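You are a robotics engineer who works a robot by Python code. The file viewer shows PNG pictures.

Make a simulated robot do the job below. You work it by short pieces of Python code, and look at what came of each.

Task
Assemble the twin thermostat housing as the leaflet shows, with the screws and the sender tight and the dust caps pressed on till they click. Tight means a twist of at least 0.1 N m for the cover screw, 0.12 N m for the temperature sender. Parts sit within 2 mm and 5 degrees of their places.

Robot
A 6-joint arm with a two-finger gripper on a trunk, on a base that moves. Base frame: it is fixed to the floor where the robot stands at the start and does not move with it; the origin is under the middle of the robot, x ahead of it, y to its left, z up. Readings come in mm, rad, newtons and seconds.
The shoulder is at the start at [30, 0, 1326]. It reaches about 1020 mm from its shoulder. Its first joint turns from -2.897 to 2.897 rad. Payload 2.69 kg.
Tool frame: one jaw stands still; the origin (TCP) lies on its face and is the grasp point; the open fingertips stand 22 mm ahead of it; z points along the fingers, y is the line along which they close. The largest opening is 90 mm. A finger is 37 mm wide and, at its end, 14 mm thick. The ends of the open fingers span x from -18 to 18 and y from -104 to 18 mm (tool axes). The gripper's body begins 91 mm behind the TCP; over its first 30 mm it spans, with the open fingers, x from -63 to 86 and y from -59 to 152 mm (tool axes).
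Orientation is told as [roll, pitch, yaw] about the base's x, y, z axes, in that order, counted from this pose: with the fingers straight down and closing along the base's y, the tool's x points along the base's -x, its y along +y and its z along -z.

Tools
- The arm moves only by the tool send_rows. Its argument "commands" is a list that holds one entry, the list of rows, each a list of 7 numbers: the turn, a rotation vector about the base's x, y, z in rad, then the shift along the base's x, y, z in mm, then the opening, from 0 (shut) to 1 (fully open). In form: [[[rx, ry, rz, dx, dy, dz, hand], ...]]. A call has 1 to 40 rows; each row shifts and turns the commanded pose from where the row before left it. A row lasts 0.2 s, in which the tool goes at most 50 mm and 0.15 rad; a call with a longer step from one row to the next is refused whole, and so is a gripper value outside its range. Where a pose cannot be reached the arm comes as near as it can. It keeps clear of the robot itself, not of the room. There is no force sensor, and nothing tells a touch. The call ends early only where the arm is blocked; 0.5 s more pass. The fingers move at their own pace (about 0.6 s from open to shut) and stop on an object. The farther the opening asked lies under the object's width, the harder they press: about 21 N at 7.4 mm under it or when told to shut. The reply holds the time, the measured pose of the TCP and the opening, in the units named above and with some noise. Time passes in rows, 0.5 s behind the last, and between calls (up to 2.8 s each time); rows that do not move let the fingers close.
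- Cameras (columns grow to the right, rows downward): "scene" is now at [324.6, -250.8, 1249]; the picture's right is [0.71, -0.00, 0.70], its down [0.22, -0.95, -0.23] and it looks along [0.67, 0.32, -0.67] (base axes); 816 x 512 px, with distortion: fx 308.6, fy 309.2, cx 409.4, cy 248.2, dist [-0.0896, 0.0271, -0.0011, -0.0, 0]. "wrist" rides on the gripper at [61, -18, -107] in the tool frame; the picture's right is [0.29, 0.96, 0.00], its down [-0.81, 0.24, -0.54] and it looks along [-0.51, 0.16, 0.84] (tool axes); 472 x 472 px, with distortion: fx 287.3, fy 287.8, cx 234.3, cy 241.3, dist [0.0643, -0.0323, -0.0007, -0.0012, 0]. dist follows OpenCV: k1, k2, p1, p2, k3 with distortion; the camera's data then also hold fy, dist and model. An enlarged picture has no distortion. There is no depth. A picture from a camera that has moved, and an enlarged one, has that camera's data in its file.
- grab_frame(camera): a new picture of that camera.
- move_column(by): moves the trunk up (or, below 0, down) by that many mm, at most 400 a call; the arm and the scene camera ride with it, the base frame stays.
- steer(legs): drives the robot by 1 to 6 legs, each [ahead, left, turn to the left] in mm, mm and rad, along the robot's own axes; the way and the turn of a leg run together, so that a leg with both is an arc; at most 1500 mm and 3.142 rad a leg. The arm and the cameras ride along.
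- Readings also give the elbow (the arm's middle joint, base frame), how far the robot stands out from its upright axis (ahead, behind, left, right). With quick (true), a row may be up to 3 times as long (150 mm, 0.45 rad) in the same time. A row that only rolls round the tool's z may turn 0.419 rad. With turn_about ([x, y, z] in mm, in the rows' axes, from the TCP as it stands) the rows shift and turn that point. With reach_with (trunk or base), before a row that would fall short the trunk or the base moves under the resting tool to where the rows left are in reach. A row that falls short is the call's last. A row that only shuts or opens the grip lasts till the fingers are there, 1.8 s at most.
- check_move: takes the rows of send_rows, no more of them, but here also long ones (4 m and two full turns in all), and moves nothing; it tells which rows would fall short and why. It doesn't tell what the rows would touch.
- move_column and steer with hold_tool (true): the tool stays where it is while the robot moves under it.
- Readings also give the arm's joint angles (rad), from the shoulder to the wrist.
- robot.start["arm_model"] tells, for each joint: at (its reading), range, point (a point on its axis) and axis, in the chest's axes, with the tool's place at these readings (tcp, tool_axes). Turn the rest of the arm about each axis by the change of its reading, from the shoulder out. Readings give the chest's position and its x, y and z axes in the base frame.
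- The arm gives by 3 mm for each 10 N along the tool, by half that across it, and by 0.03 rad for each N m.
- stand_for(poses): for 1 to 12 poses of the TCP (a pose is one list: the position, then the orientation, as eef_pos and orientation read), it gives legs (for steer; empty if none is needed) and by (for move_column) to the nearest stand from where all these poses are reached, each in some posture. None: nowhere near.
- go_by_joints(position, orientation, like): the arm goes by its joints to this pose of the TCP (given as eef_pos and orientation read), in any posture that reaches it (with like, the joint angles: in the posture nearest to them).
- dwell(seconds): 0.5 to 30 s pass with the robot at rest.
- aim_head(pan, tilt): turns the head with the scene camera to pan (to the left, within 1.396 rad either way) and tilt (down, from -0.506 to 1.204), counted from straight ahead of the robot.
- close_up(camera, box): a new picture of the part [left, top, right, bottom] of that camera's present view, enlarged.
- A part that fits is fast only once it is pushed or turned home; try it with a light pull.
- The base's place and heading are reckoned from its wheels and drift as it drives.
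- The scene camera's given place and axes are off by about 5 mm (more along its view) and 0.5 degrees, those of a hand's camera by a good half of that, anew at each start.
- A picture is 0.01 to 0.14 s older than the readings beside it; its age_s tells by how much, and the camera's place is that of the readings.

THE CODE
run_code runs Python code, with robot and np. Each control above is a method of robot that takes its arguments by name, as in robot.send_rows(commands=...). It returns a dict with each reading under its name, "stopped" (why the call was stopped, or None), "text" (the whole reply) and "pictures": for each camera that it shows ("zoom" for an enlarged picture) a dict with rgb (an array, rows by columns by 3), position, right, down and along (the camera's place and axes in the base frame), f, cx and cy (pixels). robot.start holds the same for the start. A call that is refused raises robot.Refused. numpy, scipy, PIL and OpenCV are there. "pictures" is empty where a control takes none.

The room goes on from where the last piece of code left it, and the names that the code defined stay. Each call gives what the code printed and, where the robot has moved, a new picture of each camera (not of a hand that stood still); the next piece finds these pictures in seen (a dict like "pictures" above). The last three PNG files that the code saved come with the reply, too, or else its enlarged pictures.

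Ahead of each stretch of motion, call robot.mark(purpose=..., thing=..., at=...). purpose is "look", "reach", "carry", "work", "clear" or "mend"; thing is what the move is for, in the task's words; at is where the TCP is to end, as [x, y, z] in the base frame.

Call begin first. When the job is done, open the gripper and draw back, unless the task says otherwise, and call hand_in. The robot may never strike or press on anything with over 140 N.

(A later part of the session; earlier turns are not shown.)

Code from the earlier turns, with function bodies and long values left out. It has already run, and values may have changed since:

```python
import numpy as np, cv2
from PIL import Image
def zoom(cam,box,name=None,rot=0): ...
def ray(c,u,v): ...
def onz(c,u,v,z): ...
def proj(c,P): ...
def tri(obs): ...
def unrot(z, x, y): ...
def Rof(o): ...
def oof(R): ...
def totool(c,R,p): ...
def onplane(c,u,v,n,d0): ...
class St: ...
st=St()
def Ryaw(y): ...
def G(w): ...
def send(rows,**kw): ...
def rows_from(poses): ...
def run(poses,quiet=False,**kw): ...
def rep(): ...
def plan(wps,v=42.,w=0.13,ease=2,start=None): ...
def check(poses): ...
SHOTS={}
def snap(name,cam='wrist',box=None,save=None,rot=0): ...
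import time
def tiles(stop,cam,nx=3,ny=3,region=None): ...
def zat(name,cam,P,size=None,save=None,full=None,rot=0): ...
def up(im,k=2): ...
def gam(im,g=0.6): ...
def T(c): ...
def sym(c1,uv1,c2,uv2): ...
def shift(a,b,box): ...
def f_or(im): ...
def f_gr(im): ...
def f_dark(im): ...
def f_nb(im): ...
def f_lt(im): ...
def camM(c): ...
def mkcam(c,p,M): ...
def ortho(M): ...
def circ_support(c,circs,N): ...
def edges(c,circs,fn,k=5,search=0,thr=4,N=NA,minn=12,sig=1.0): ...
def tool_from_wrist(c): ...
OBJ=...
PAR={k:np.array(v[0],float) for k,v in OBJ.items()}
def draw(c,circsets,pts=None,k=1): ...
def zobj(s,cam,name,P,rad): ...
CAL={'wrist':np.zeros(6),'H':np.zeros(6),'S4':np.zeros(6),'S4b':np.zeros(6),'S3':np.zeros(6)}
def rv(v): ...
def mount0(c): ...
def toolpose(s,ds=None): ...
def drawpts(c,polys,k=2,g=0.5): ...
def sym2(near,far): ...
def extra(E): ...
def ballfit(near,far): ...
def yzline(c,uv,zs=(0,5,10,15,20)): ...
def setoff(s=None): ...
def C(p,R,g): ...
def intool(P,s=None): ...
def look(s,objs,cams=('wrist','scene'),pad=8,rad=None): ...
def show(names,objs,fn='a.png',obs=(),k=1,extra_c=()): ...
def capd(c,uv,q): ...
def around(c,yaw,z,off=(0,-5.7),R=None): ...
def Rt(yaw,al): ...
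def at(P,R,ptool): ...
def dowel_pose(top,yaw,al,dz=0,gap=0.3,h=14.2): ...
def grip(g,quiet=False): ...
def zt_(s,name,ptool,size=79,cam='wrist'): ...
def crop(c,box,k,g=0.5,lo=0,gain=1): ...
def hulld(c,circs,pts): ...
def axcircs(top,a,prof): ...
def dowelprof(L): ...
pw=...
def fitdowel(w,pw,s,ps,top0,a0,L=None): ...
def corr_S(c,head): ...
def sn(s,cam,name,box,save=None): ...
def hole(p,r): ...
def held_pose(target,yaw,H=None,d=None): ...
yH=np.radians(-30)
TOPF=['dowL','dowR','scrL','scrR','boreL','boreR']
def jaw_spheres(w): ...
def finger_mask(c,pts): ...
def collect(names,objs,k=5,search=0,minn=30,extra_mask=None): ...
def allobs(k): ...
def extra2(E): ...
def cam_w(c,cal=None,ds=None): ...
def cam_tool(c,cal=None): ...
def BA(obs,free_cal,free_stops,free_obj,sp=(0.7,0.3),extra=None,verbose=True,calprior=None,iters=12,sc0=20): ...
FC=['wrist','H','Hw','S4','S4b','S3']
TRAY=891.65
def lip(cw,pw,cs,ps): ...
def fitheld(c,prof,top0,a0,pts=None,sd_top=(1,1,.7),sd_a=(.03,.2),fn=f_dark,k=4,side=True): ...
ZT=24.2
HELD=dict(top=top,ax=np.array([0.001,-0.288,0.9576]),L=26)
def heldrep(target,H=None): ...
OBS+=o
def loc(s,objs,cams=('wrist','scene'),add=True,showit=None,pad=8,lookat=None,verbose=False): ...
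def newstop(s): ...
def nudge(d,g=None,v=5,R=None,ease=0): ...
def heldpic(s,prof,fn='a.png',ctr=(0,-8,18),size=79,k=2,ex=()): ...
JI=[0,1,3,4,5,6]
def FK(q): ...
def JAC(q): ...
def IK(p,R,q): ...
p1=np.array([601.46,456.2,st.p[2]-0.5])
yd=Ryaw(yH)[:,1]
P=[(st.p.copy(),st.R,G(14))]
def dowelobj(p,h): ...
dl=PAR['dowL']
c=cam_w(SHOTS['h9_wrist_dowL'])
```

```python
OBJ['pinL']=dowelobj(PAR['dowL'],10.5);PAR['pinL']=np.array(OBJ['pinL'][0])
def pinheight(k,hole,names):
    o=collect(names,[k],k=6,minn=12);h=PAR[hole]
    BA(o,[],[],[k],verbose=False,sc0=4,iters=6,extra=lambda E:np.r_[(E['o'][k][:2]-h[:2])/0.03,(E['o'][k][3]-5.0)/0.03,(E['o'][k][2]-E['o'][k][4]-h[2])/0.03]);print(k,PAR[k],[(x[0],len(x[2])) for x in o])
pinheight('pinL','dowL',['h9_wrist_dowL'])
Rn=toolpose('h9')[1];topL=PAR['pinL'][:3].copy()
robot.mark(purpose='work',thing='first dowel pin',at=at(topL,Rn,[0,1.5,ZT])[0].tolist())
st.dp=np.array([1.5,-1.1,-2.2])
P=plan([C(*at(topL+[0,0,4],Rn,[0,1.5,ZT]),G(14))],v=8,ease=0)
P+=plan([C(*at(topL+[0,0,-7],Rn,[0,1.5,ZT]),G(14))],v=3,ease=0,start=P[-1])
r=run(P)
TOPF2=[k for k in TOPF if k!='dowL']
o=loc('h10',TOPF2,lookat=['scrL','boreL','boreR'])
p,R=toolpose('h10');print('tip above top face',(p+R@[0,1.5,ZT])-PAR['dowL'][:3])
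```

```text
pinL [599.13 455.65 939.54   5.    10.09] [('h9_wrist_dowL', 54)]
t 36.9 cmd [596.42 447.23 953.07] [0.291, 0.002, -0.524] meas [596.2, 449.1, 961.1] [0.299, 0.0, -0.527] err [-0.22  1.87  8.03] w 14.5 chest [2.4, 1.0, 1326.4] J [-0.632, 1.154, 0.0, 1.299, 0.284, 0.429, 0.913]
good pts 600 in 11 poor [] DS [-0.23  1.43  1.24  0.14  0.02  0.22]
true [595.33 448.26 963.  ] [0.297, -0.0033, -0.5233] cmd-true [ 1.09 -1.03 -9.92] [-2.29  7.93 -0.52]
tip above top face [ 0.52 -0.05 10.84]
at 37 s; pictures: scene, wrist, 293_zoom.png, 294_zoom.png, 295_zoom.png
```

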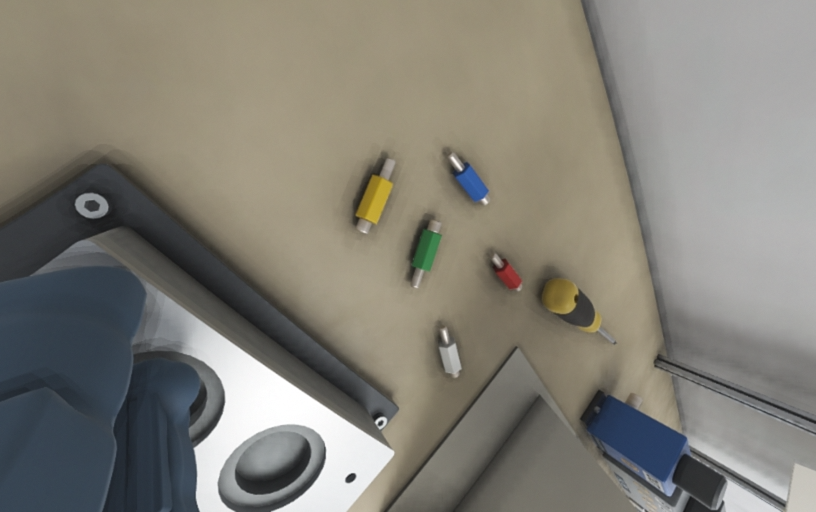

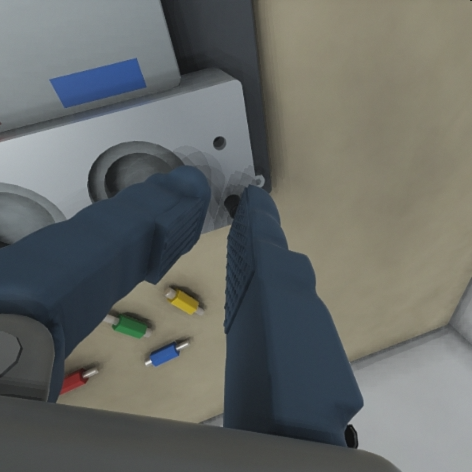

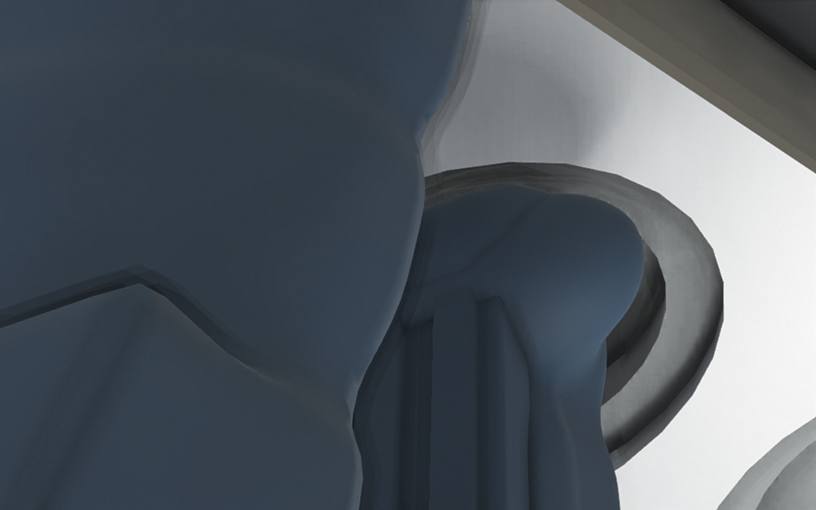

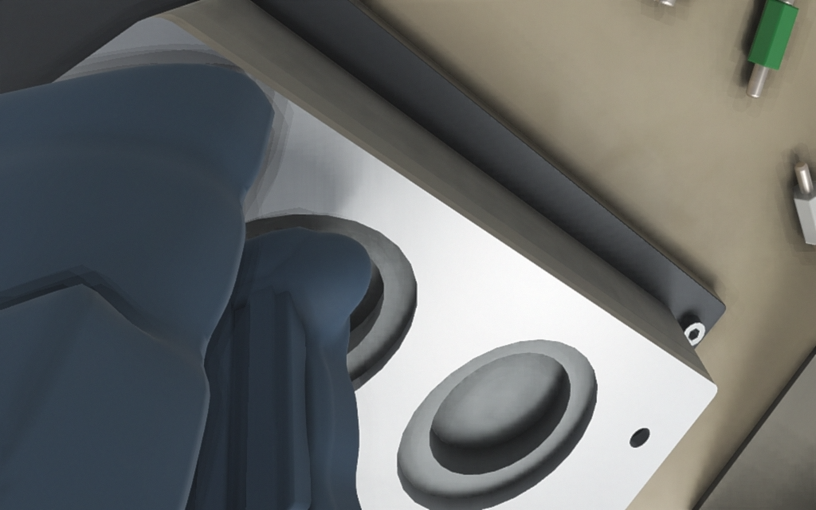

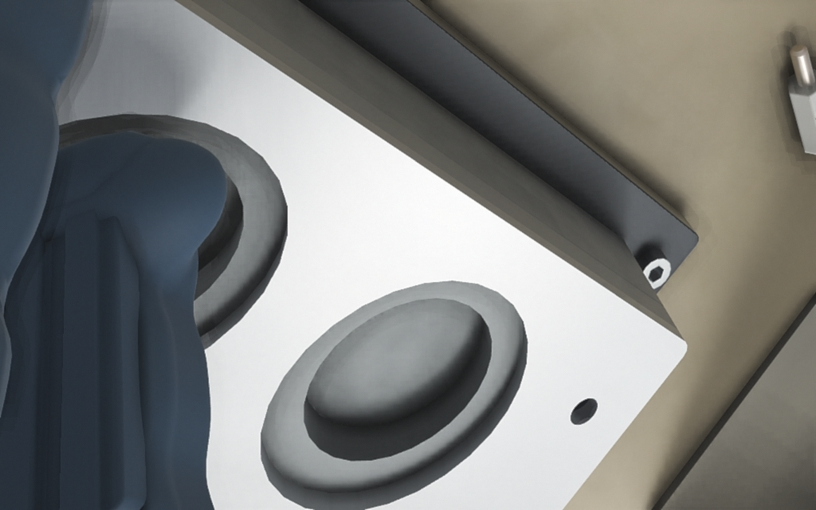

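```python
def quiet(): Image.fromarray(np.zeros((2,2,3),np.uint8)).save('z.png')
ZT=24.3
D2=PAR['d2'][:3].copy();y2=np.radians(-47);al=np.radians(21)
def dpose(top,yaw,dz=0,dy=0): return at(np.array(top)+[0,0,dz]+Ryaw(yaw)[:,1]*dy,Rt(yaw,al),[0,-4.8,8.6])
st.dp=np.array([1.0,-0.3,-2.0]);st.dR=np.eye(3)
robot.mark(purpose='reach',thing='second dowel pin',at=dpose(D2,y2)[0].tolist())
ph,Rh=dpose(D2,y2,35,1.0)
P=plan([(st.p+[-5,-8,35],st.R,G(15)),((530,280,1035),Rt(np.radians(-34),np.radians(18)),G(15)),((495,0,1035),Rt(np.radians(-40),al),G(15)),((510,-280,1005),Rh,G(15)),C(ph,Rh,G(15))],v=46,ease=2.5)
print(len(P),check(P))
r=run(P)
TR2=['d2','ringA','ringB','red']
o=loc('t1',TR2,showit=['wrist_d2','wrist_ringA'])
print(intool(D2),toolpose('t1')[0]-ph)
```

```text
22 every row is in reach
t 42.4 cmd [ 524.41 -346.9   948.51] [0.367, 0.0, -0.82] meas [525.1, -346.6, 950.0] [0.362, 0.002, -0.822] err [0.69 0.3  1.49] w 14.5 chest [3.6, -3.3, 1326.3] J [0.752, 1.072, 0.0, 1.573, 0.7, 0.583, -0.536]
good pts 422 in 6 poor [('wrist_d2', 'd2', 17, 1.6), ('wrist_d2', 'ringA', 15, 2.8), ('wrist_ringA', 'd2', 17, 0.8), ('wrist_ringA', 'ringA', 90, 0.9), ('wrist_ringB', 'ringB', 36, 1.8), ('wrist_red', 'red', 47, 1.5)] DS [-0.75  2.04 -0.04  0.05  0.01 -0.01]
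true [ 525.4  -347.28  950.85] [0.3646, 0.0002, -0.8218] cmd-true [-0.99  0.38 -2.34] [ 1.2  -1.56  1.49]
[  1.84 -19.25  40.92] [ 1.99 -0.68  0.34]
at 42 s; pictures: scene, wrist, a.png
```

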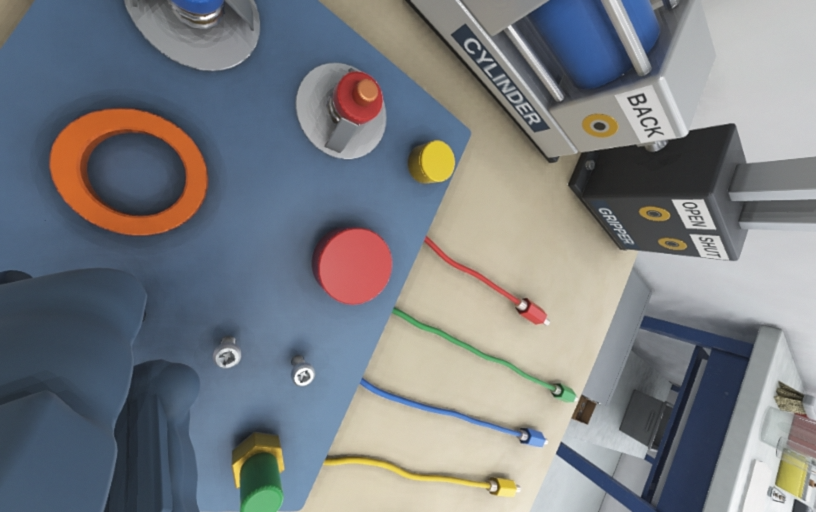

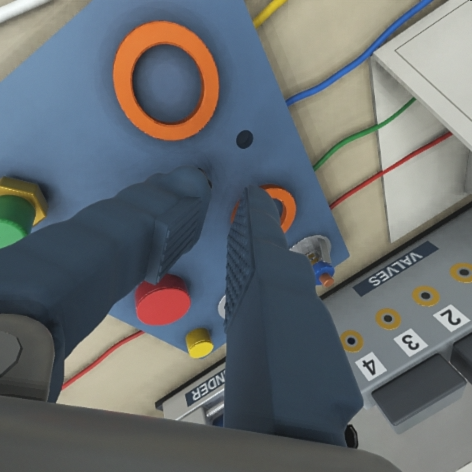

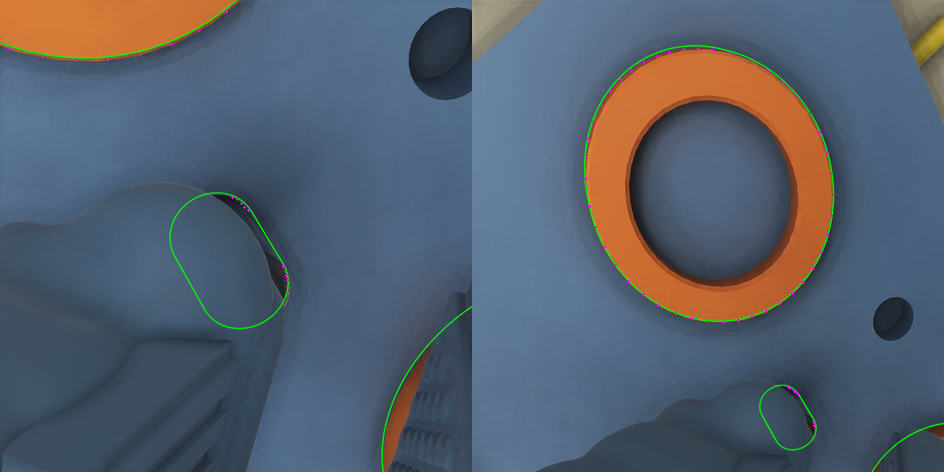

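```python
OBJ['hole1']=hole([*PAR['d1'][:2],TRAY],5.4);PAR['hole1']=np.array(OBJ['hole1'][0])
zobj('t1','wrist','hole1',PAR['hole1'][:3],12)
for cam in('wrist','scene'): zobj('t1',cam,'yel',PAR['yel'][:3]-[0,0,7],22)
sn('t1','scene','scr',[195,320,345,410],'a.png');sn('t1','scene','tr',[250,50,430,165],'b.png');sn('t1','scene','snd',[180,415,340,512],'c.png');sn('t1','wrist','tb',[275,220,355,300]);sn('t1','scene','tb',[110,0,280,100])
TRA=['d2','ringA','ringB','red','yel','hole1']
OBS=[x for x in OBS if not x[0].startswith('t1_')]
o=collect([n for n in SHOTS if n.startswith('t1_')],TRA,k=7,minn=18)
def fullBA(new=(),verbose=False,objs=None):
    global OBS
    O=OBS+list(new);stops=sorted({SHOTS[x[0]]['stop'] for x in O});ob=sorted({x[1] for x in O}|set(TOPF))
    rs=BA(O,FC,stops,ob,sp=(0.9,0.3),extra=extra2,sc0=4,iters=6,verbose=verbose)
    print('poor',[(a,b,c,round(d,1)) for a,b,c,d in rs if d>0.7]);print('cal',CAL['wrist'],CAL['H'],CAL['Hw'])
    OBS=[x for x,y in zip(O,rs) if y[3]<1.0]
t0=time.time();fullBA(o);print(time.time()-t0)
for k in TRA+TOPF: print(k,PAR[k])
for s_ in('m4','m5'): print(s_,'tip z',toolpose(s_)[0][2]-np.mean([PAR[k][2]-PAR[k][4] for k in('ringA','ringB','red')]))
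setoff()
```

```text
poor [('t1_wrist_d2', 'd2', 18, 1.2), ('t1_wrist_ringB', 'ringB', 35, 0.7)]
cal [ 4.7  -2.4  -5.84 -0.16 -0.34 -1.73] [0.25 0.22 0.   0.71 0.24 0.18] [ 1.59 -1.55 -2.55  0.   -0.05  0.26]
13.537648677825928
d2 [ 521.66 -349.04  906.6     5.06   14.68]
ringA [ 474.27 -334.74  898.55   23.65    6.05]
ringB [ 575.03 -327.76  898.58   23.64    6.1 ]
red [ 582.27 -422.95  907.93   18.83   15.1 ]
yel [ 652.34 -436.26  908.14   10.84   15.19]
hole1 [ 520.31 -314.1   891.71    5.36]
dowL [599.9  454.5  929.31   5.12]
dowR [552.84 309.94 929.32   5.12]
scrL [566.02 455.23 929.31   3.26]
scrR [586.72 309.17 929.33   3.21]
boreL [577.06 413.14 929.27  23.98]
boreR [575.68 351.32 929.28  23.98]
m4 tip z 23.276706948543733
m5 tip z 23.268378905359214
true [ 525.75 -348.06  951.12] [0.3641, 0.0007, -0.8226] cmd-true [-1.34  1.16 -2.61] [ 1.15 -2.26  2.31]
at 42 s; pictures: a.png, b.png, c.png
```

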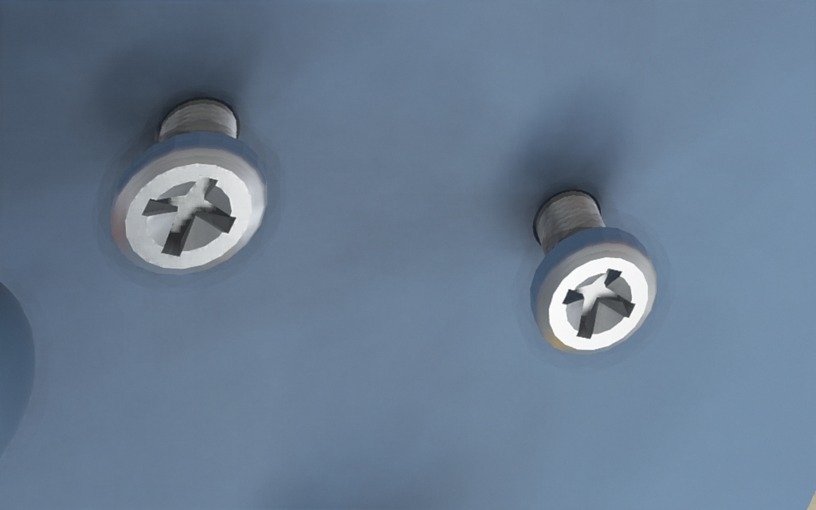

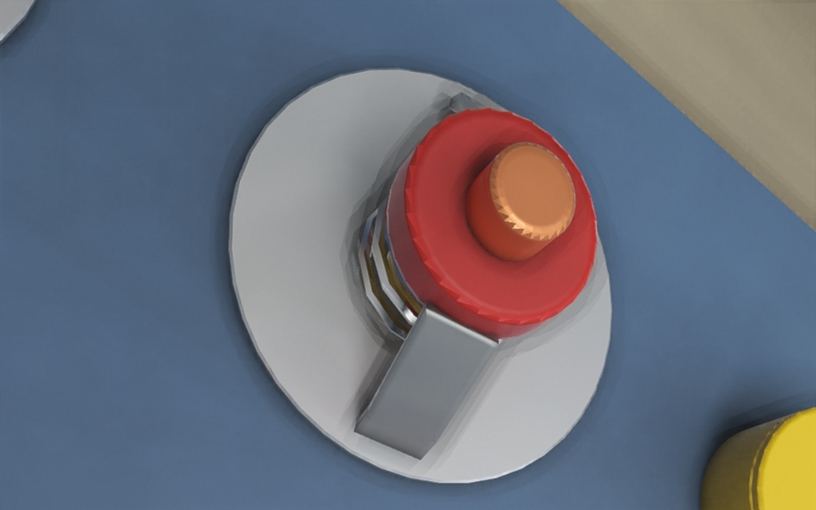

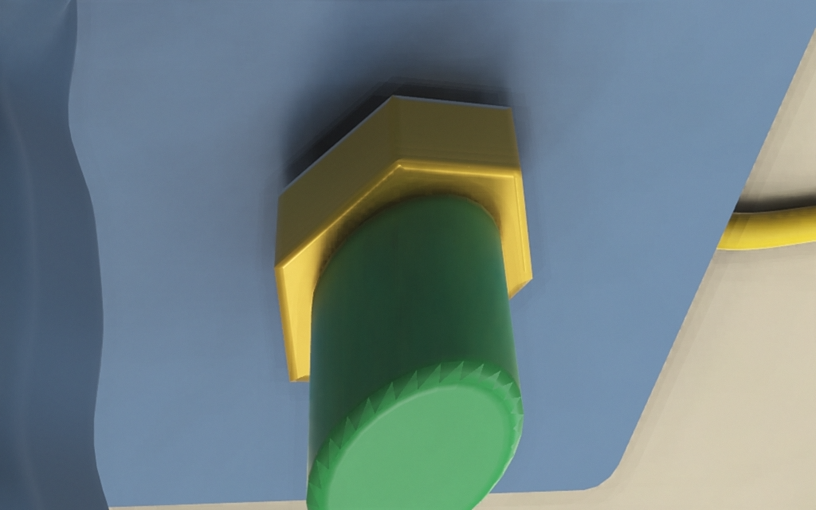

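```python
TRAY=np.mean([PAR[k][2]-PAR[k][4] for k in('ringA','ringB','red')]);ZT=23.3
a,b,c,s=[cam_tool(SHOTS[n]) for n in('m1_f1','m1_f2','m1_f3','m1b_f')]
tw,ts=cam_tool(SHOTS['m2_tipW']),cam_tool(SHOTS['m2_tipS'])
print('TRAY',TRAY,'fix tip',sym2([(b,(415/2,90/2))],[(s,(328,90))]))
print('lip w20.2',lip(tw,np.array((365,420))/2,ts,(420,355)),'w29.6',lip(a,np.array((545,400))/2,s,(340,263)),'w8.5',lip(cam_tool(SHOTS['m8_wrist_held']),np.array((450,520))/2,cam_tool(SHOTS['m8_scene_held']),(560,322)))
d1top=np.r_[PAR['hole1'][:2],PAR['d2'][2]]
print('d1 in tool m6',intool(d1top,'m6'),'m7',intool(d1top,'m7'))
top,ax_=fitheld(SHOTS['m8_wrist_held'],dowelprof(20),intool(d1top,'m7'),-toolpose('m7')[1][2],pw)
HELD.update(top=top,ax=ax_)
for s_ in('h7','h8'):
    p,R=toolpose(s_);print(s_,p+R@(top+ax_*20)-PAR['dowL'][:3])
p,R=toolpose('h10');print('tip above top face',(p+R@[0,0,ZT])-PAR['dowL'][:3])
pinheight('pinL','dowL',['h9_wrist_dowL'])
```

```text
TRAY 892.5993416148877 fix tip ('half,y,z,x0', array([17.36,  1.22, 21.93,  0.35]), array([-0.,  0.,  0.,  0.]))
lip w20.2 [-21.41  13.21] w29.6 [-30.91  14.72] w8.5 [-9.23  7.73]
d1 in tool m6 [ 0.91 -5.22  6.67] m7 [ 0.88 -4.45  7.61]
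top [ 0.49 -4.49  7.59] axis [0.065, -0.3441, 0.9367] res [ 1.83 -0.16 -0.87 -1.43  0.07 -0.28 -1.2   0.21  1.04  0.26 -0.38 -0.04 -0.02  2.35  0.06] sd [0.304, 0.099, 0.544, 0.008, 0.008]
h7 [-1.59  0.01 -1.08]
h8 [-2.2   0.12 -5.58]
tip above top face [ 0.06 -1.41 10.81]
pinL [599.9  454.5  939.16   5.     9.85] [('h9_wrist_dowL', 40)]
at 42 s; pictures: none, as the robot has not moved
```

```python
TRAY=891.75;ZT=24.1
def fitheld(c,prof,top0,a0,pts,sd_top=(1,1,.7),sd_a=(.03,.2),more=()):
    w=cam_tool(c);q0=np.r_[top0,a0[0]/a0[2],a0[1]/a0[2]];q=q0.copy()
    def f(q):
        cs=axcircs(q[:3],[q[3],q[4],1],prof)
        return np.r_[np.concatenate([hulld(w,cs,pts)]+[hulld(cam_tool(c2),cs,p2) for c2,p2 in more])/0.7,(q[:3]-q0[:3])/sd_top,(q[3:]-q0[3:])/sd_a]
    h=np.array([.03,.03,.03,.002,.002])
    for it in range(25):
        r=f(q);J=np.array([(f(q+np.eye(5)[i]*h[i])-f(q-np.eye(5)[i]*h[i]))/(2*h[i]) for i in range(5)]).T
        wt=1/(1+(r/max(2,20*0.7**it))**2);A=J.T@(J*wt[:,None]);q=q-0.7*np.linalg.solve(A,J.T@(wt*r))
    a=np.array([q[3],q[4],1]);a/=np.linalg.norm(a)
    print('top',q[:3],'axis',np.round(a,4).tolist(),'rms',np.sqrt(np.mean(f(q)[:-5]**2)).round(2),'sd',np.sqrt(np.diag(np.linalg.inv(A))).round(3).tolist())
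    return q[:3],a
top,ax_=fitheld(SHOTS['m8_wrist_held'],dowelprof(20),intool(d1top,'m7'),-toolpose('m7')[1][2],pw)
for s_ in('h7','h8'):
    p,R=toolpose(s_);print(s_,p+R@(top+ax_*20)-PAR['dowL'][:3])
D2=PAR['d2'][:3].copy()
def dpose(top,yaw,dz=0,dy=0): return at(np.array(top)+[0,0,dz]+Ryaw(yaw)[:,1]*dy,Rt(yaw,al),[0,-4.7,7.5])
print('tip height',(dpose(D2,y2)[0]+Rt(y2,al)@[0,0,ZT])[2]-TRAY)
st.dp=np.array([-1.1,0.9,-2.4])
P=plan([C(*dpose(D2,y2,14,0.9),G(15)),C(*dpose(D2,y2,3.0,0.7),G(15))],v=12,ease=1)
r=run(P)
TRA2=['ringA','ringB','red','hole1']
o=loc('t2',TRA2+['d2'],showit=['wrist_d2','wrist_ringA'])
print(intool(D2),toolpose('t2')[0]-dpose(D2,y2)[0])
```

```text
top [ 0.35 -4.44  7.77] axis [0.0749, -0.3476, 0.9346] rms 0.82 sd [0.281, 0.12, 0.47, 0.02, 0.023]
h7 [-1.62  0.05 -1.22]
h8 [-2.23  0.16 -5.72]
tip height 1.0319891784894253
t 43.5 cmd [ 522.32 -346.5   915.88] [0.369, -0.001, -0.818] meas [521.4, -346.8, 915.8] [0.367, -0.002, -0.823] err [-0.92 -0.3  -0.08] w 14.5 chest [3.6, -3.4, 1326.3] J [0.757, 1.141, 0.0, 1.545, 0.747, 0.557, -0.599]
good pts 816 in 12 poor [('wrist_ringB', 'ringB', 38, 0.7)] DS [-0.25  0.71  0.93 -0.15  0.03 -0.1 ]
true [ 522.78 -348.46  917.32] [0.3686, -0.0029, -0.8209] cmd-true [-0.47  1.96 -1.44] [1.85 1.24 2.94]
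[ 0.37 -5.    9.57] [-0.12 -0.58  2.04]
at 44 s; pictures: scene, wrist, a.png
```

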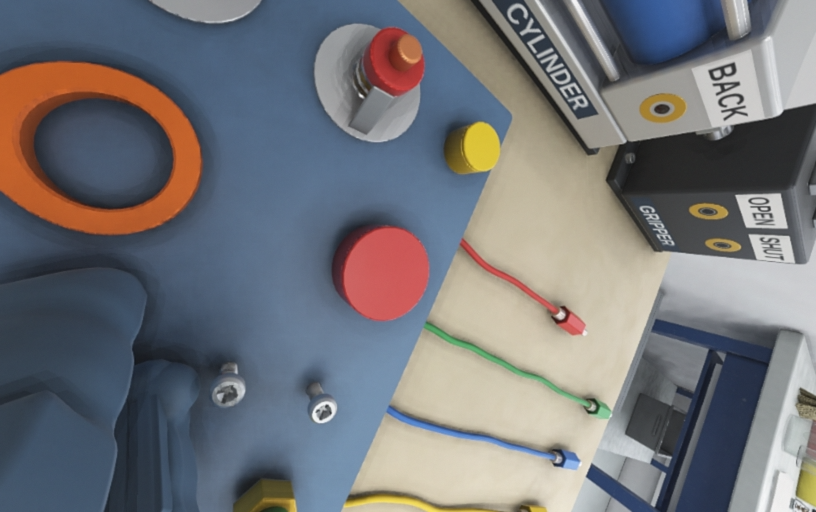

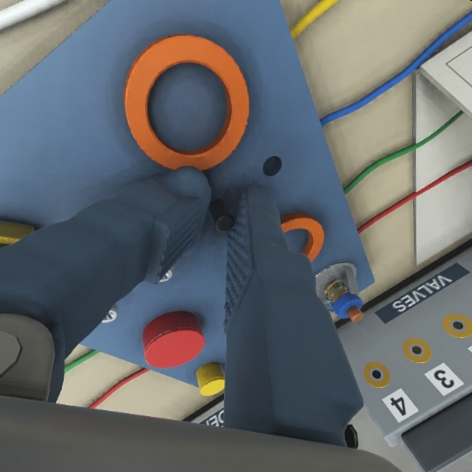

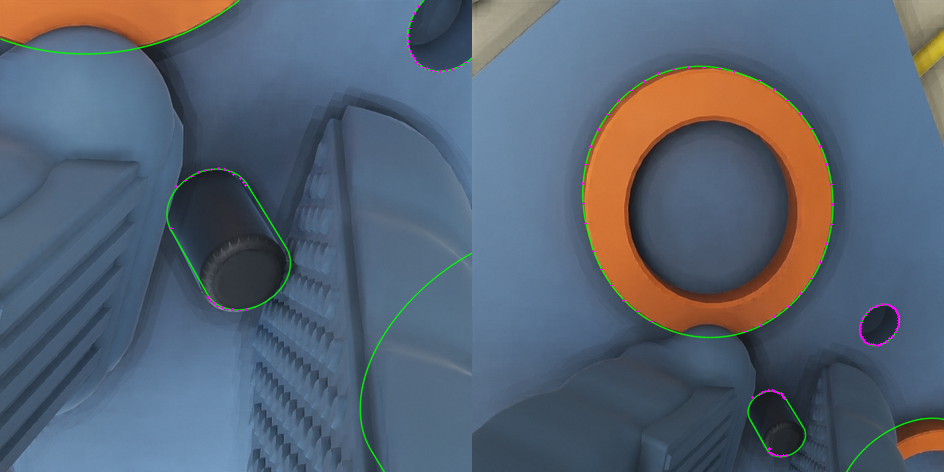

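```python
yd=Ryaw(y2)[:,1];xd=Ryaw(y2)[:,0]
r=run([(st.p+yd*0.3+[0,0,-1.0],st.R,G(11.8)),(st.p+yd*0.3+[0,0,-2.3],st.R,G(11.8)),(st.p+yd*0.3+[0,0,-2.3],st.R,0.)])
r=run([(st.p.copy(),st.R,0.)])
o=loc('t3',TRA2,showit=[])
c=zt_('t3','held',[0,-8,18])
print(intool(D2))
Image.fromarray(up(gam(draw(cam_w(c),[OBJ['d2'][1](PAR['d2'])]),0.6))).save('a.png')
```

```text
t 44.4 cmd [ 522.54 -346.3   913.58] [0.369, -0.001, -0.818] meas [522.5, -346.3, 914.0] [0.367, -0.001, -0.82] err [-0.04 -0.    0.42] w 8.3 chest [3.4, -3.4, 1326.3] J [0.756, 1.145, 0.0, 1.538, 0.744, 0.559, -0.592]
t 44.7 cmd [ 522.54 -346.3   913.58] [0.369, -0.001, -0.818] meas [522.5, -346.3, 914.0] [0.367, -0.001, -0.82] err [-0.04 -0.    0.42] w 8.3 chest [3.4, -3.4, 1326.3] J [0.756, 1.145, 0.0, 1.538, 0.744, 0.559, -0.592]
good pts 572 in 7 poor [('wrist_ringB', 'ringB', 39, 0.8)] DS [-0.25  0.19  0.27 -0.34 -0.07  0.09]
true [ 523.2  -348.29  915.71] [0.3676, 0.0012, -0.8213] cmd-true [-0.66  2.   -2.13] [-0.47 -2.31  3.35]
[ 0.49 -4.8   7.92]
at 45 s; pictures: scene, wrist, a.png
```

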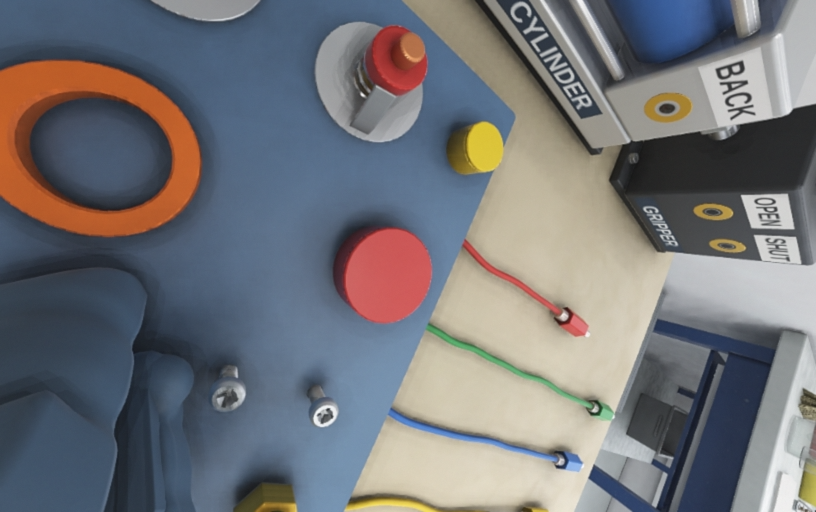

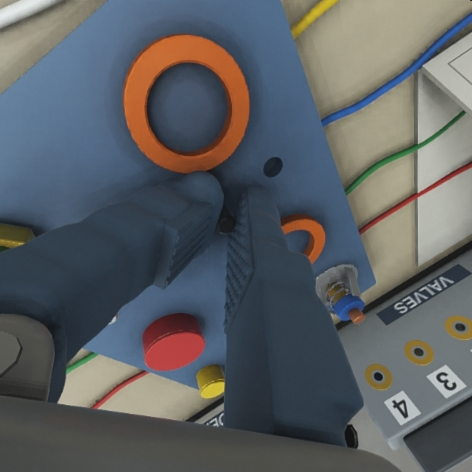

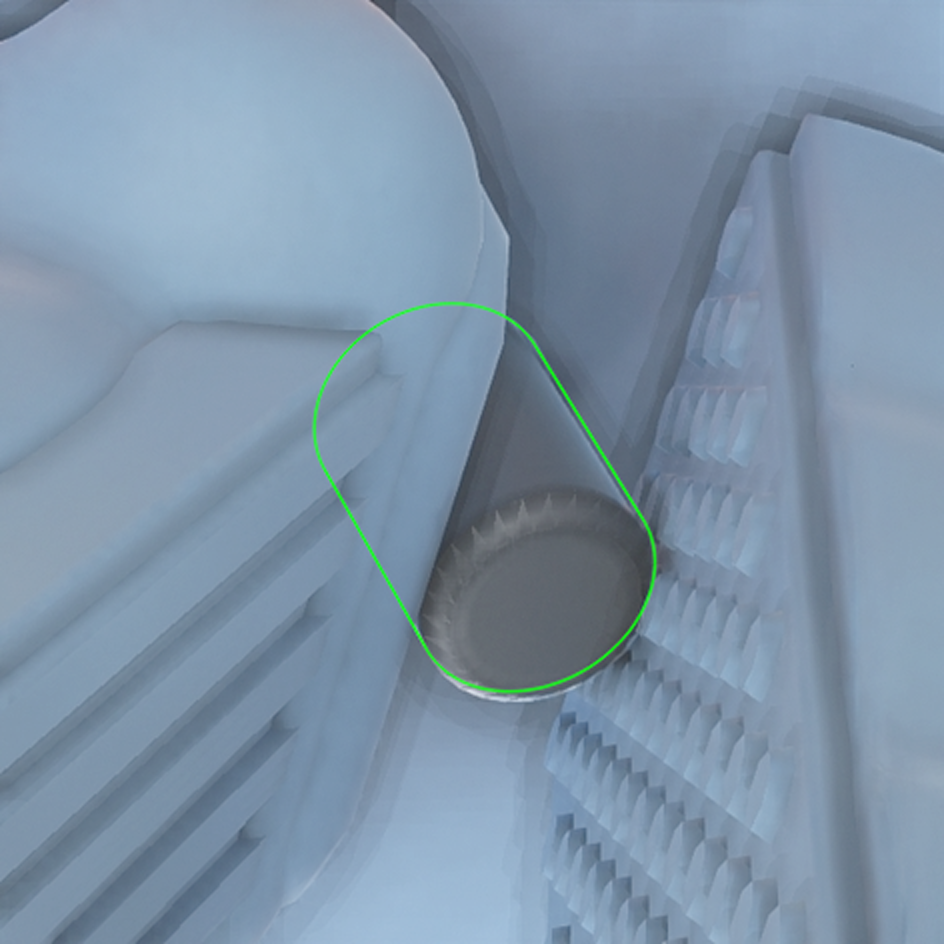

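```python
HELD=dict(top=np.array([0.1,-4.5,7.9]),ax=np.array([0.0,-0.31,0.9507]),L=20)
st.dp=np.array([0.5,-1.2,-1.5]);st.dR=np.eye(3)
p,R=held_pose(PAR['dowR'][:3]+[0,0,7],y2)
robot.mark(purpose='carry',thing='second dowel pin',at=held_pose(PAR['dowR'][:3]-[0,0,5],y2)[0].tolist())
P=plan([(st.p+[0,0,10],st.R,0)],v=6,ease=0)
P+=plan([(st.p+[0,2,45],st.R,0),((508,-250,1010),st.R,0),((500,20,1025),R,0),((535,250,1020),R,0),C(p+[-1,-3,22],R,0),C(p,R,0)],v=46,ease=2.5,start=P[-1])
print(len(P),check(P))
r=run(P)
HS2=['dowR','scrL','scrR','boreL','boreR','nip']
o=loc('h11',HS2,lookat=['scrR','boreL','boreR','nip','dowR'],showit=['wrist_boreR','scene_scrR'])
heldrep(PAR['dowR'][:3]);heldpic('h11',dowelprof(20),'b.png',ex=['dowR']);
```

```text
21 every row is in reach
t 50.0 cmd [554.74 309.91 963.72] [0.315, 0.0, -0.82] meas [555.0, 309.3, 966.8] [0.312, -0.002, -0.822] err [ 0.26 -0.61  3.08] w 8.3 chest [5.0, 2.3, 1326.5] J [-0.504, 0.956, 0.0, 1.792, 0.723, 0.112, 0.62]
good pts 289 in 5 poor [('wrist_nip', 'nip', 40, 1.7), ('scene_scrR', 'scrR', 90, 0.7)] DS [ 0.26  0.77 -0.51  0.19  0.01 -0.14]
true [555.8  309.11 968.65] [0.3133, 0.0004, -0.8201] cmd-true [-1.05  0.8  -4.92] [ 0.97 -1.62 -0.17]
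part end - target [ 1.51 -2.03 10.43] axis [-0.002, -0.001, -1.0]
at 50 s; pictures: scene, wrist, a.png, b.png
```

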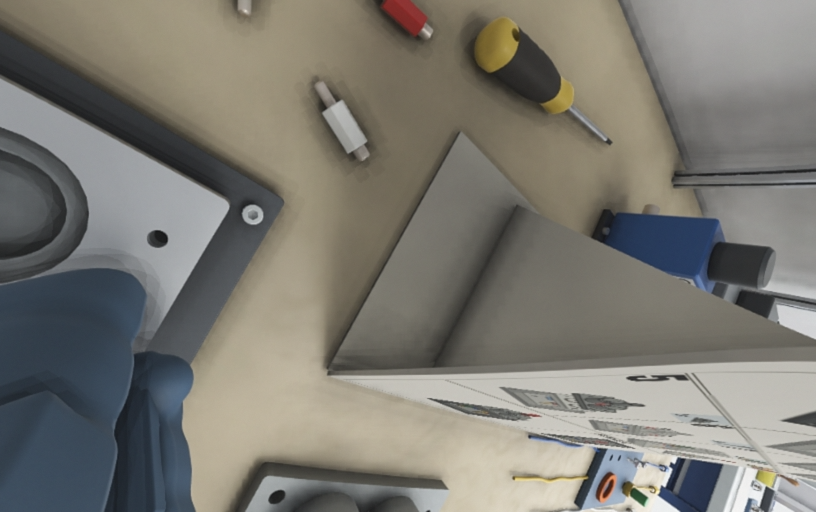

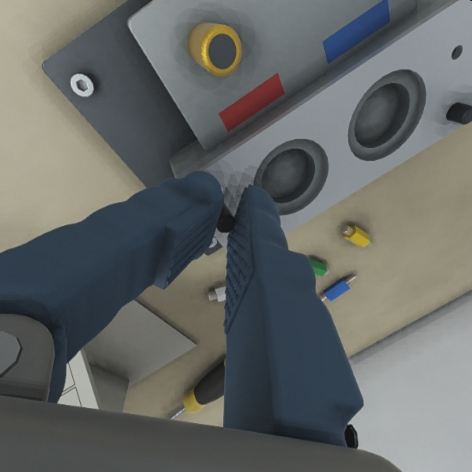

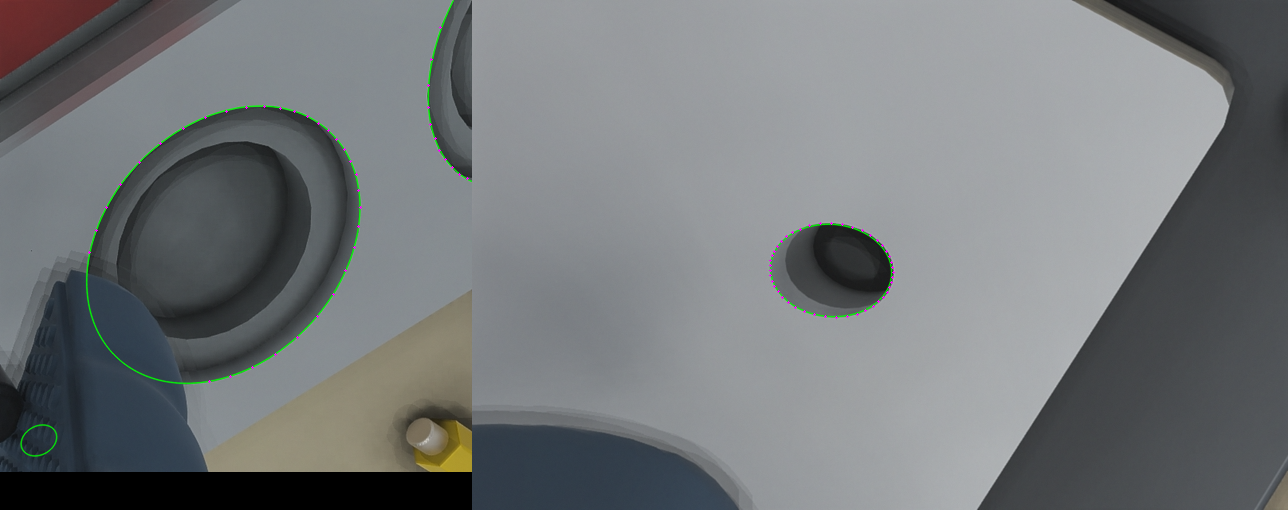

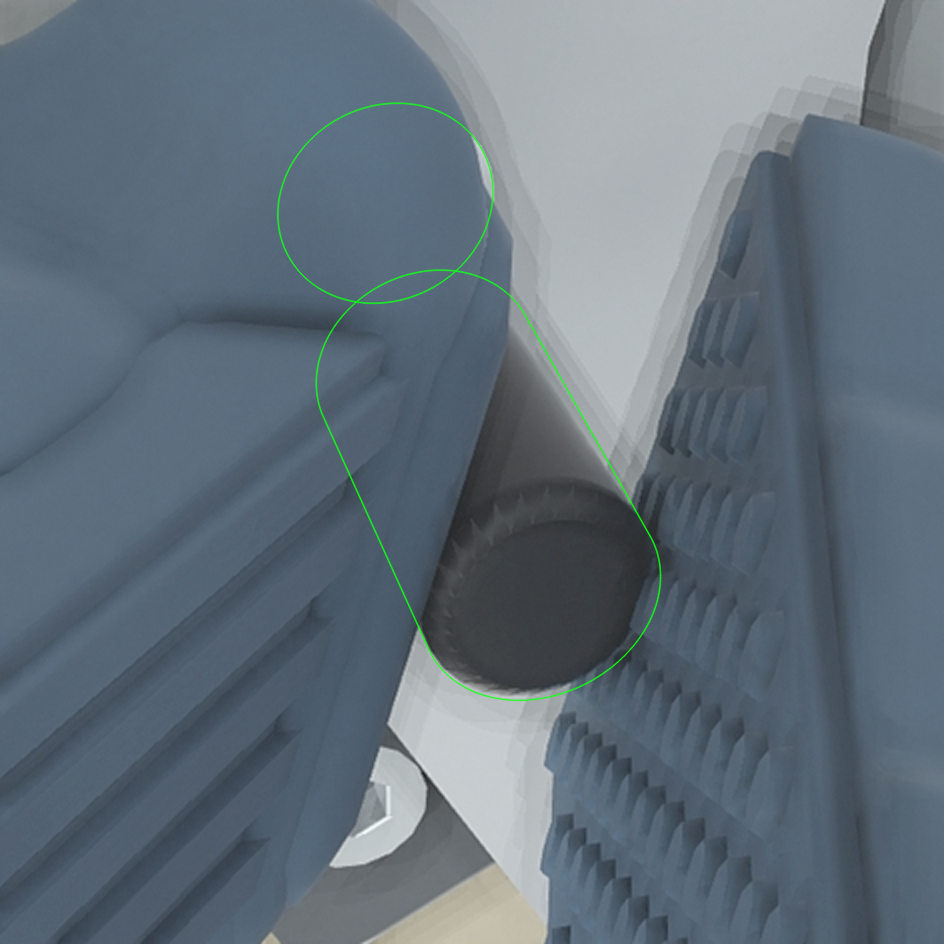

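```python
p2=(np.array([(512,332),(560,400),(600,456),(634,506),(421,624),(436,658),(470,683),(510,692),(550,688),(572,681)])+.5)/2-.5
top,ax_=fitheld(SHOTS['h11_wrist_held'],dowelprof(20),np.array([0.5,-4.5,7.9]),np.array([0,-0.36,0.933]),p2,sd_a=(0.012,0.2))
HELD.update(top=top,ax=ax_);heldrep(PAR['dowR'][:3])
Image.fromarray(gam(draw(cam_tool(SHOTS['h11_wrist_held']),[axcircs(top,ax_,dowelprof(20))],p2,k=2),0.7)).save('b.png')
sn('h11','scene','drv',[440,5,660,155]);sn('h11','scene','drvtip',[540,90,676,175],'a.png');sn('h11','wrist','drv',[155,345,245,435]);sn('h11','scene','cov',[230,420,460,512])
for yw in(-47,-35,-25):
    p,R=held_pose(PAR['dowR'][:3]-[0,0,5],np.radians(yw));print(yw,IK(p-[1.6,-3.9,1326.5],R,np.array(st.last['joint angles'])[JI]))
```

```text
top [ 0.17 -4.41  8.36] axis [-0.0036, -0.3877, 0.9218] rms 0.87 sd [0.291, 0.103, 0.506, 0.012, 0.017]
part end - target [ 0.46 -3.01 10.09] axis [-0.06, -0.06, -0.996]
-47 [-0.5   1.    1.82  2.07  0.12 -0.74]
-35 [-0.46  1.    1.79  1.61  0.19 -0.5 ]
-25 [-0.44  1.01  1.76  1.36  0.26 -0.43]
at 50 s; pictures: b.png, a.png
```

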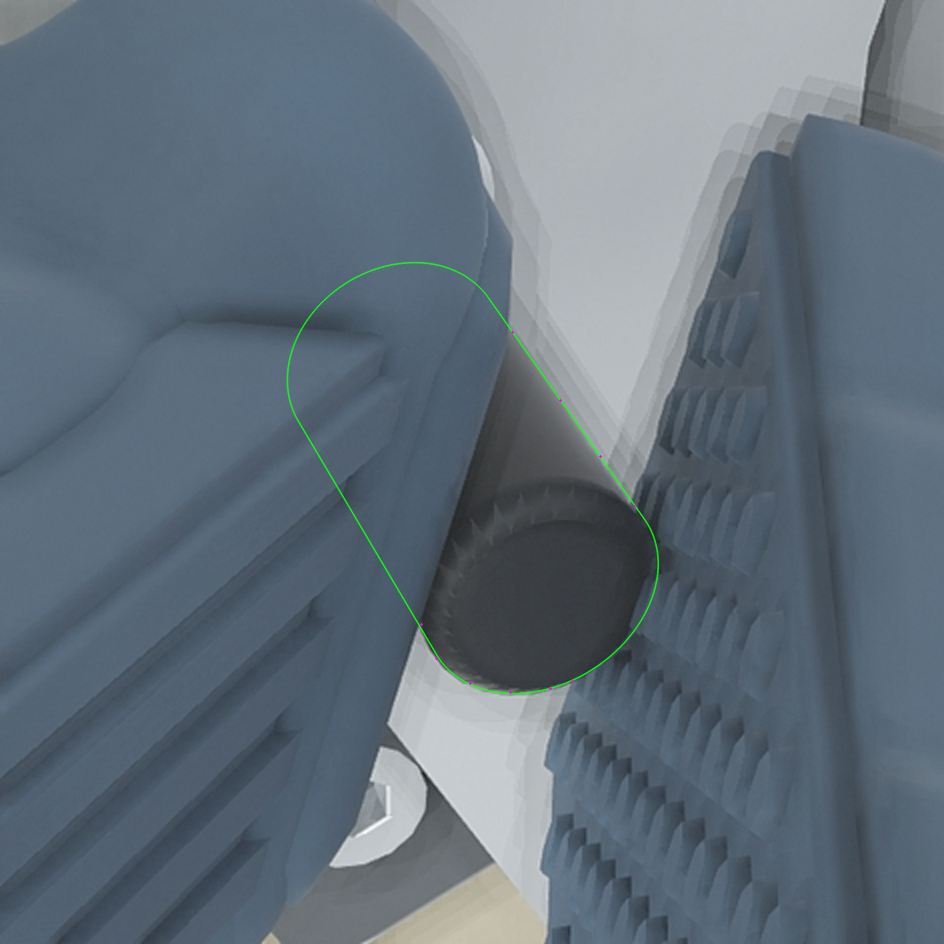

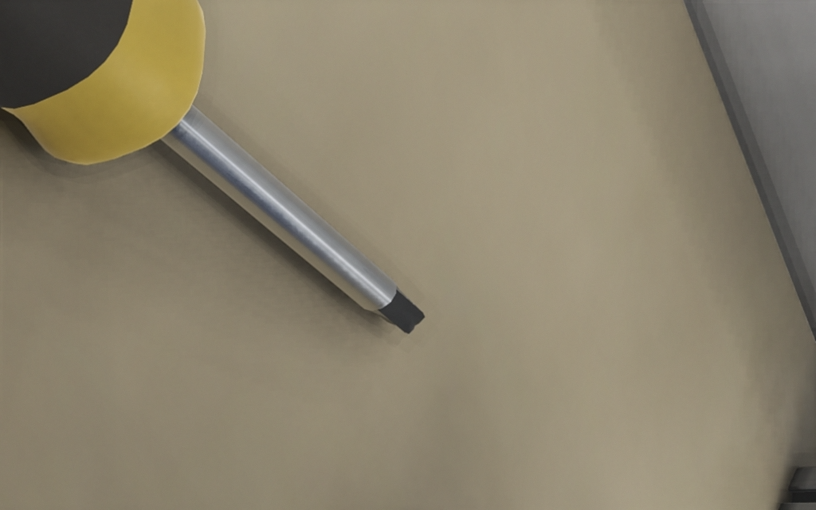

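```python
HELD['ax']=np.array([0.004,-0.381,0.9246]);y3=np.radians(-27)
st.dp=np.array([0,0,-3.2]);st.dR=np.eye(3)
P=plan([C(*held_pose(PAR['dowR'][:3]+[0,0,7],np.radians(-37)),0),C(*held_pose(PAR['dowR'][:3]+[0,0,3],y3),0)],w=0.07,ease=1);print(check(P))
r=run(P)
HS2=['scrL','scrR','boreL','boreR']
o=loc('h12',HS2,lookat=['scrR','boreL','boreR']);heldrep(PAR['dowR'][:3]);quiet()
```

```text
every row is in reach
t 51.9 cmd [553.36 310.67 958.53] [0.391, -0.004, -0.472] meas [553.1, 311.4, 959.0] [0.393, -0.004, -0.475] err [-0.26  0.73  0.47] w 8.3 chest [5.1, 2.2, 1326.4] J [-0.447, 0.984, 0.0, 1.798, 1.419, 0.234, -0.457]
good pts 456 in 8 poor [('scene_scrR', 'scrR', 90, 0.7)] DS [ 0.85 -0.52  0.46  0.21  0.04 -0.29]
true [553.75 310.19 960.23] [0.394, -0.005, -0.473] cmd-true [-0.39  0.49 -1.7 ] [-2.34  2.36  0.97]
part end - target [ 0.46 -0.42  1.5 ] axis [0.002, 0.002, -1.0]
at 52 s; pictures: scene, wrist
```

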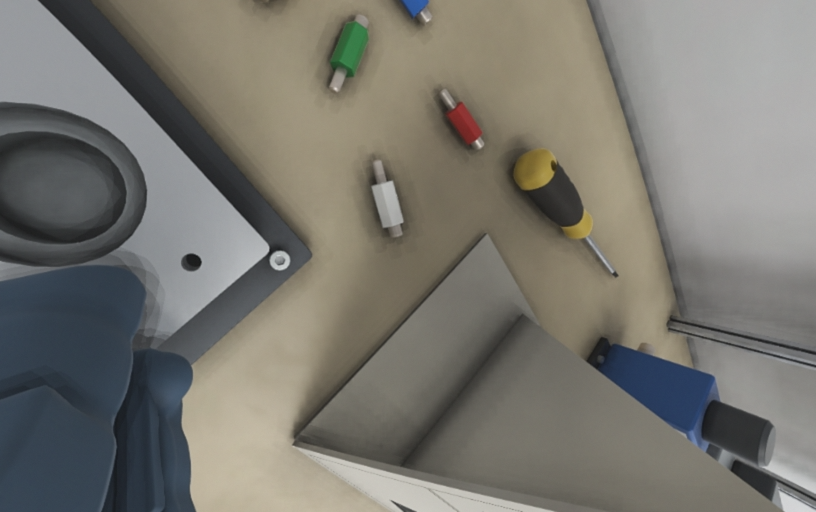

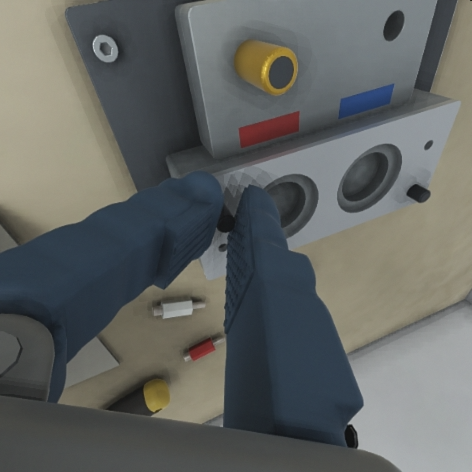

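```python
zobj('h12','wrist','send',PAR['send'][:3],14);zobj('h12','wrist','nip',PAR['nip'][:3]-[0,0,12],24);sn('h12','scene','drv',[470,140,690,290])
robot.mark(purpose='work',thing='second dowel pin',at=held_pose(PAR['dowR'][:3]-[0,0,5],y3)[0].tolist())
p1=st.p+[-0.35,0.3,-0.8]
r=run([(p1,st.R,0),(p1+[0,0,-1.5],st.R,0),(p1+[0,0,-3.2],st.R,0),(p1+[0,0,-4.8],st.R,0)])
o=loc('h13',HS2,lookat=['scrR','boreL','boreR']);heldrep(PAR['dowR'][:3]);heldpic('h13',dowelprof(20),ex=['dowR']);
```

```text
t 53.7 cmd [553.01 310.97 952.93] [0.391, -0.004, -0.472] meas [552.0, 311.0, 953.3] [0.393, -0.006, -0.476] err [-1.01  0.03  0.37] w 8.0 chest [5.3, 2.1, 1326.4] J [-0.449, 0.993, 0.0, 1.798, 1.463, 0.229, -0.499]
good pts 439 in 8 poor [('scene_scrR', 'scrR', 90, 0.8)] DS [-0.72  0.19 -0.14  0.36  0.07  0.11]
true [552.43 310.08 954.85] [0.3932, -0.0063, -0.4739] cmd-true [ 0.58  0.89 -1.92] [-1.02  3.13  1.84]
part end - target [-0.84 -0.56 -3.88] axis [0.003, 0.001, -1.0]
at 54 s; pictures: scene, wrist, a.png
```

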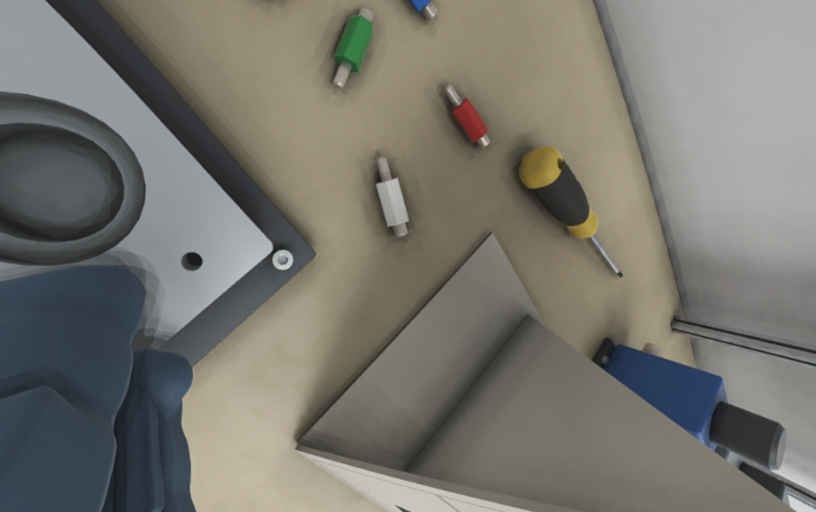

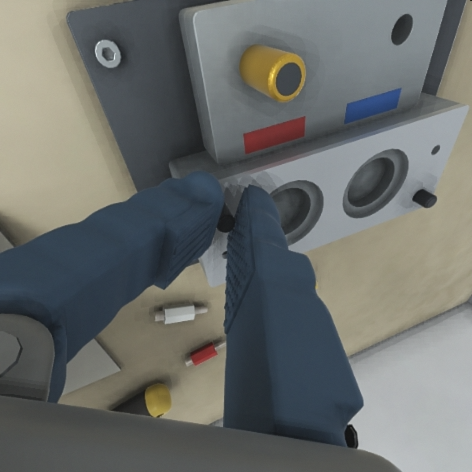

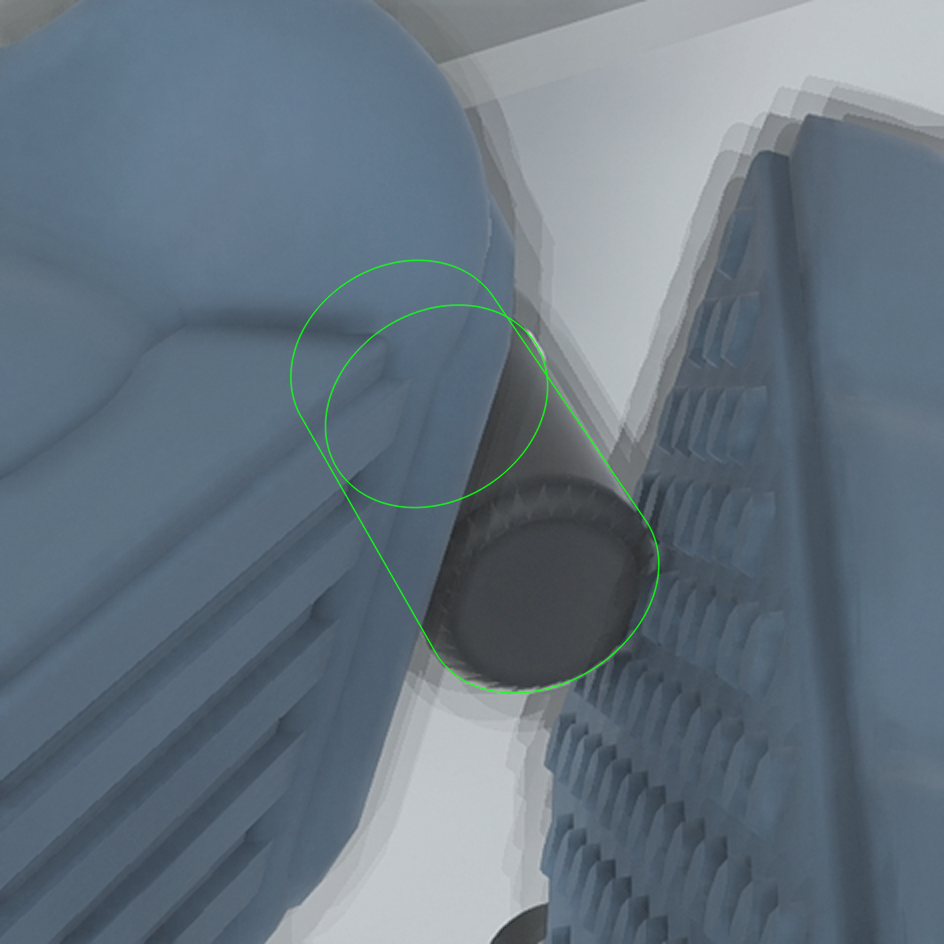

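```python
robot.mark(purpose='clear',thing='second dowel pin',at=[553,311,968])
yd=Ryaw(y3)[:,1]
run([(st.p+[0.5,0.3,-0.8],st.R,0.),(st.p+[0.5,0.3,-0.8],st.R,G(13))],quiet=True)
r=run(plan([(st.p+yd*1.0+[0,0,6],st.R,G(13)),(st.p+yd*1.0+[0,0,15],st.R,G(13))],v=10,ease=1))
o=loc('h14',HS2,lookat=['scrR','boreL','boreR','dowR'])
OBJ['pinR']=dowelobj(PAR['dowR'],10);PAR['pinR']=np.array(OBJ['pinR'][0]);pinheight('pinR','dowR',['h14_wrist_dowR'])
show(['h14_wrist_dowR'],['pinR'],k=2)
```

```text
t 55.6 cmd [553.96 312.16 967.13] [0.391, -0.004, -0.472] meas [553.4, 312.8, 969.9] [0.391, -0.006, -0.476] err [-0.56  0.64  2.77] w 13.4 chest [4.9, 2.2, 1326.5] J [-0.45, 0.963, 0.0, 1.801, 1.34, 0.232, -0.372]
good pts 550 in 10 poor [('scene_scrR', 'scrR', 90, 0.7)] DS [ 0.73  0.98 -0.32  0.46  0.06  0.13]
true [554.39 311.89 970.1 ] [0.39, -0.0067, -0.4744] cmd-true [-0.42  0.28 -2.97] [2.01 2.01 2.36]
pinR [552.84 309.94 939.44   5.    10.13] [('h14_wrist_dowR', 27)]
at 56 s; pictures: scene, wrist, a.png
```

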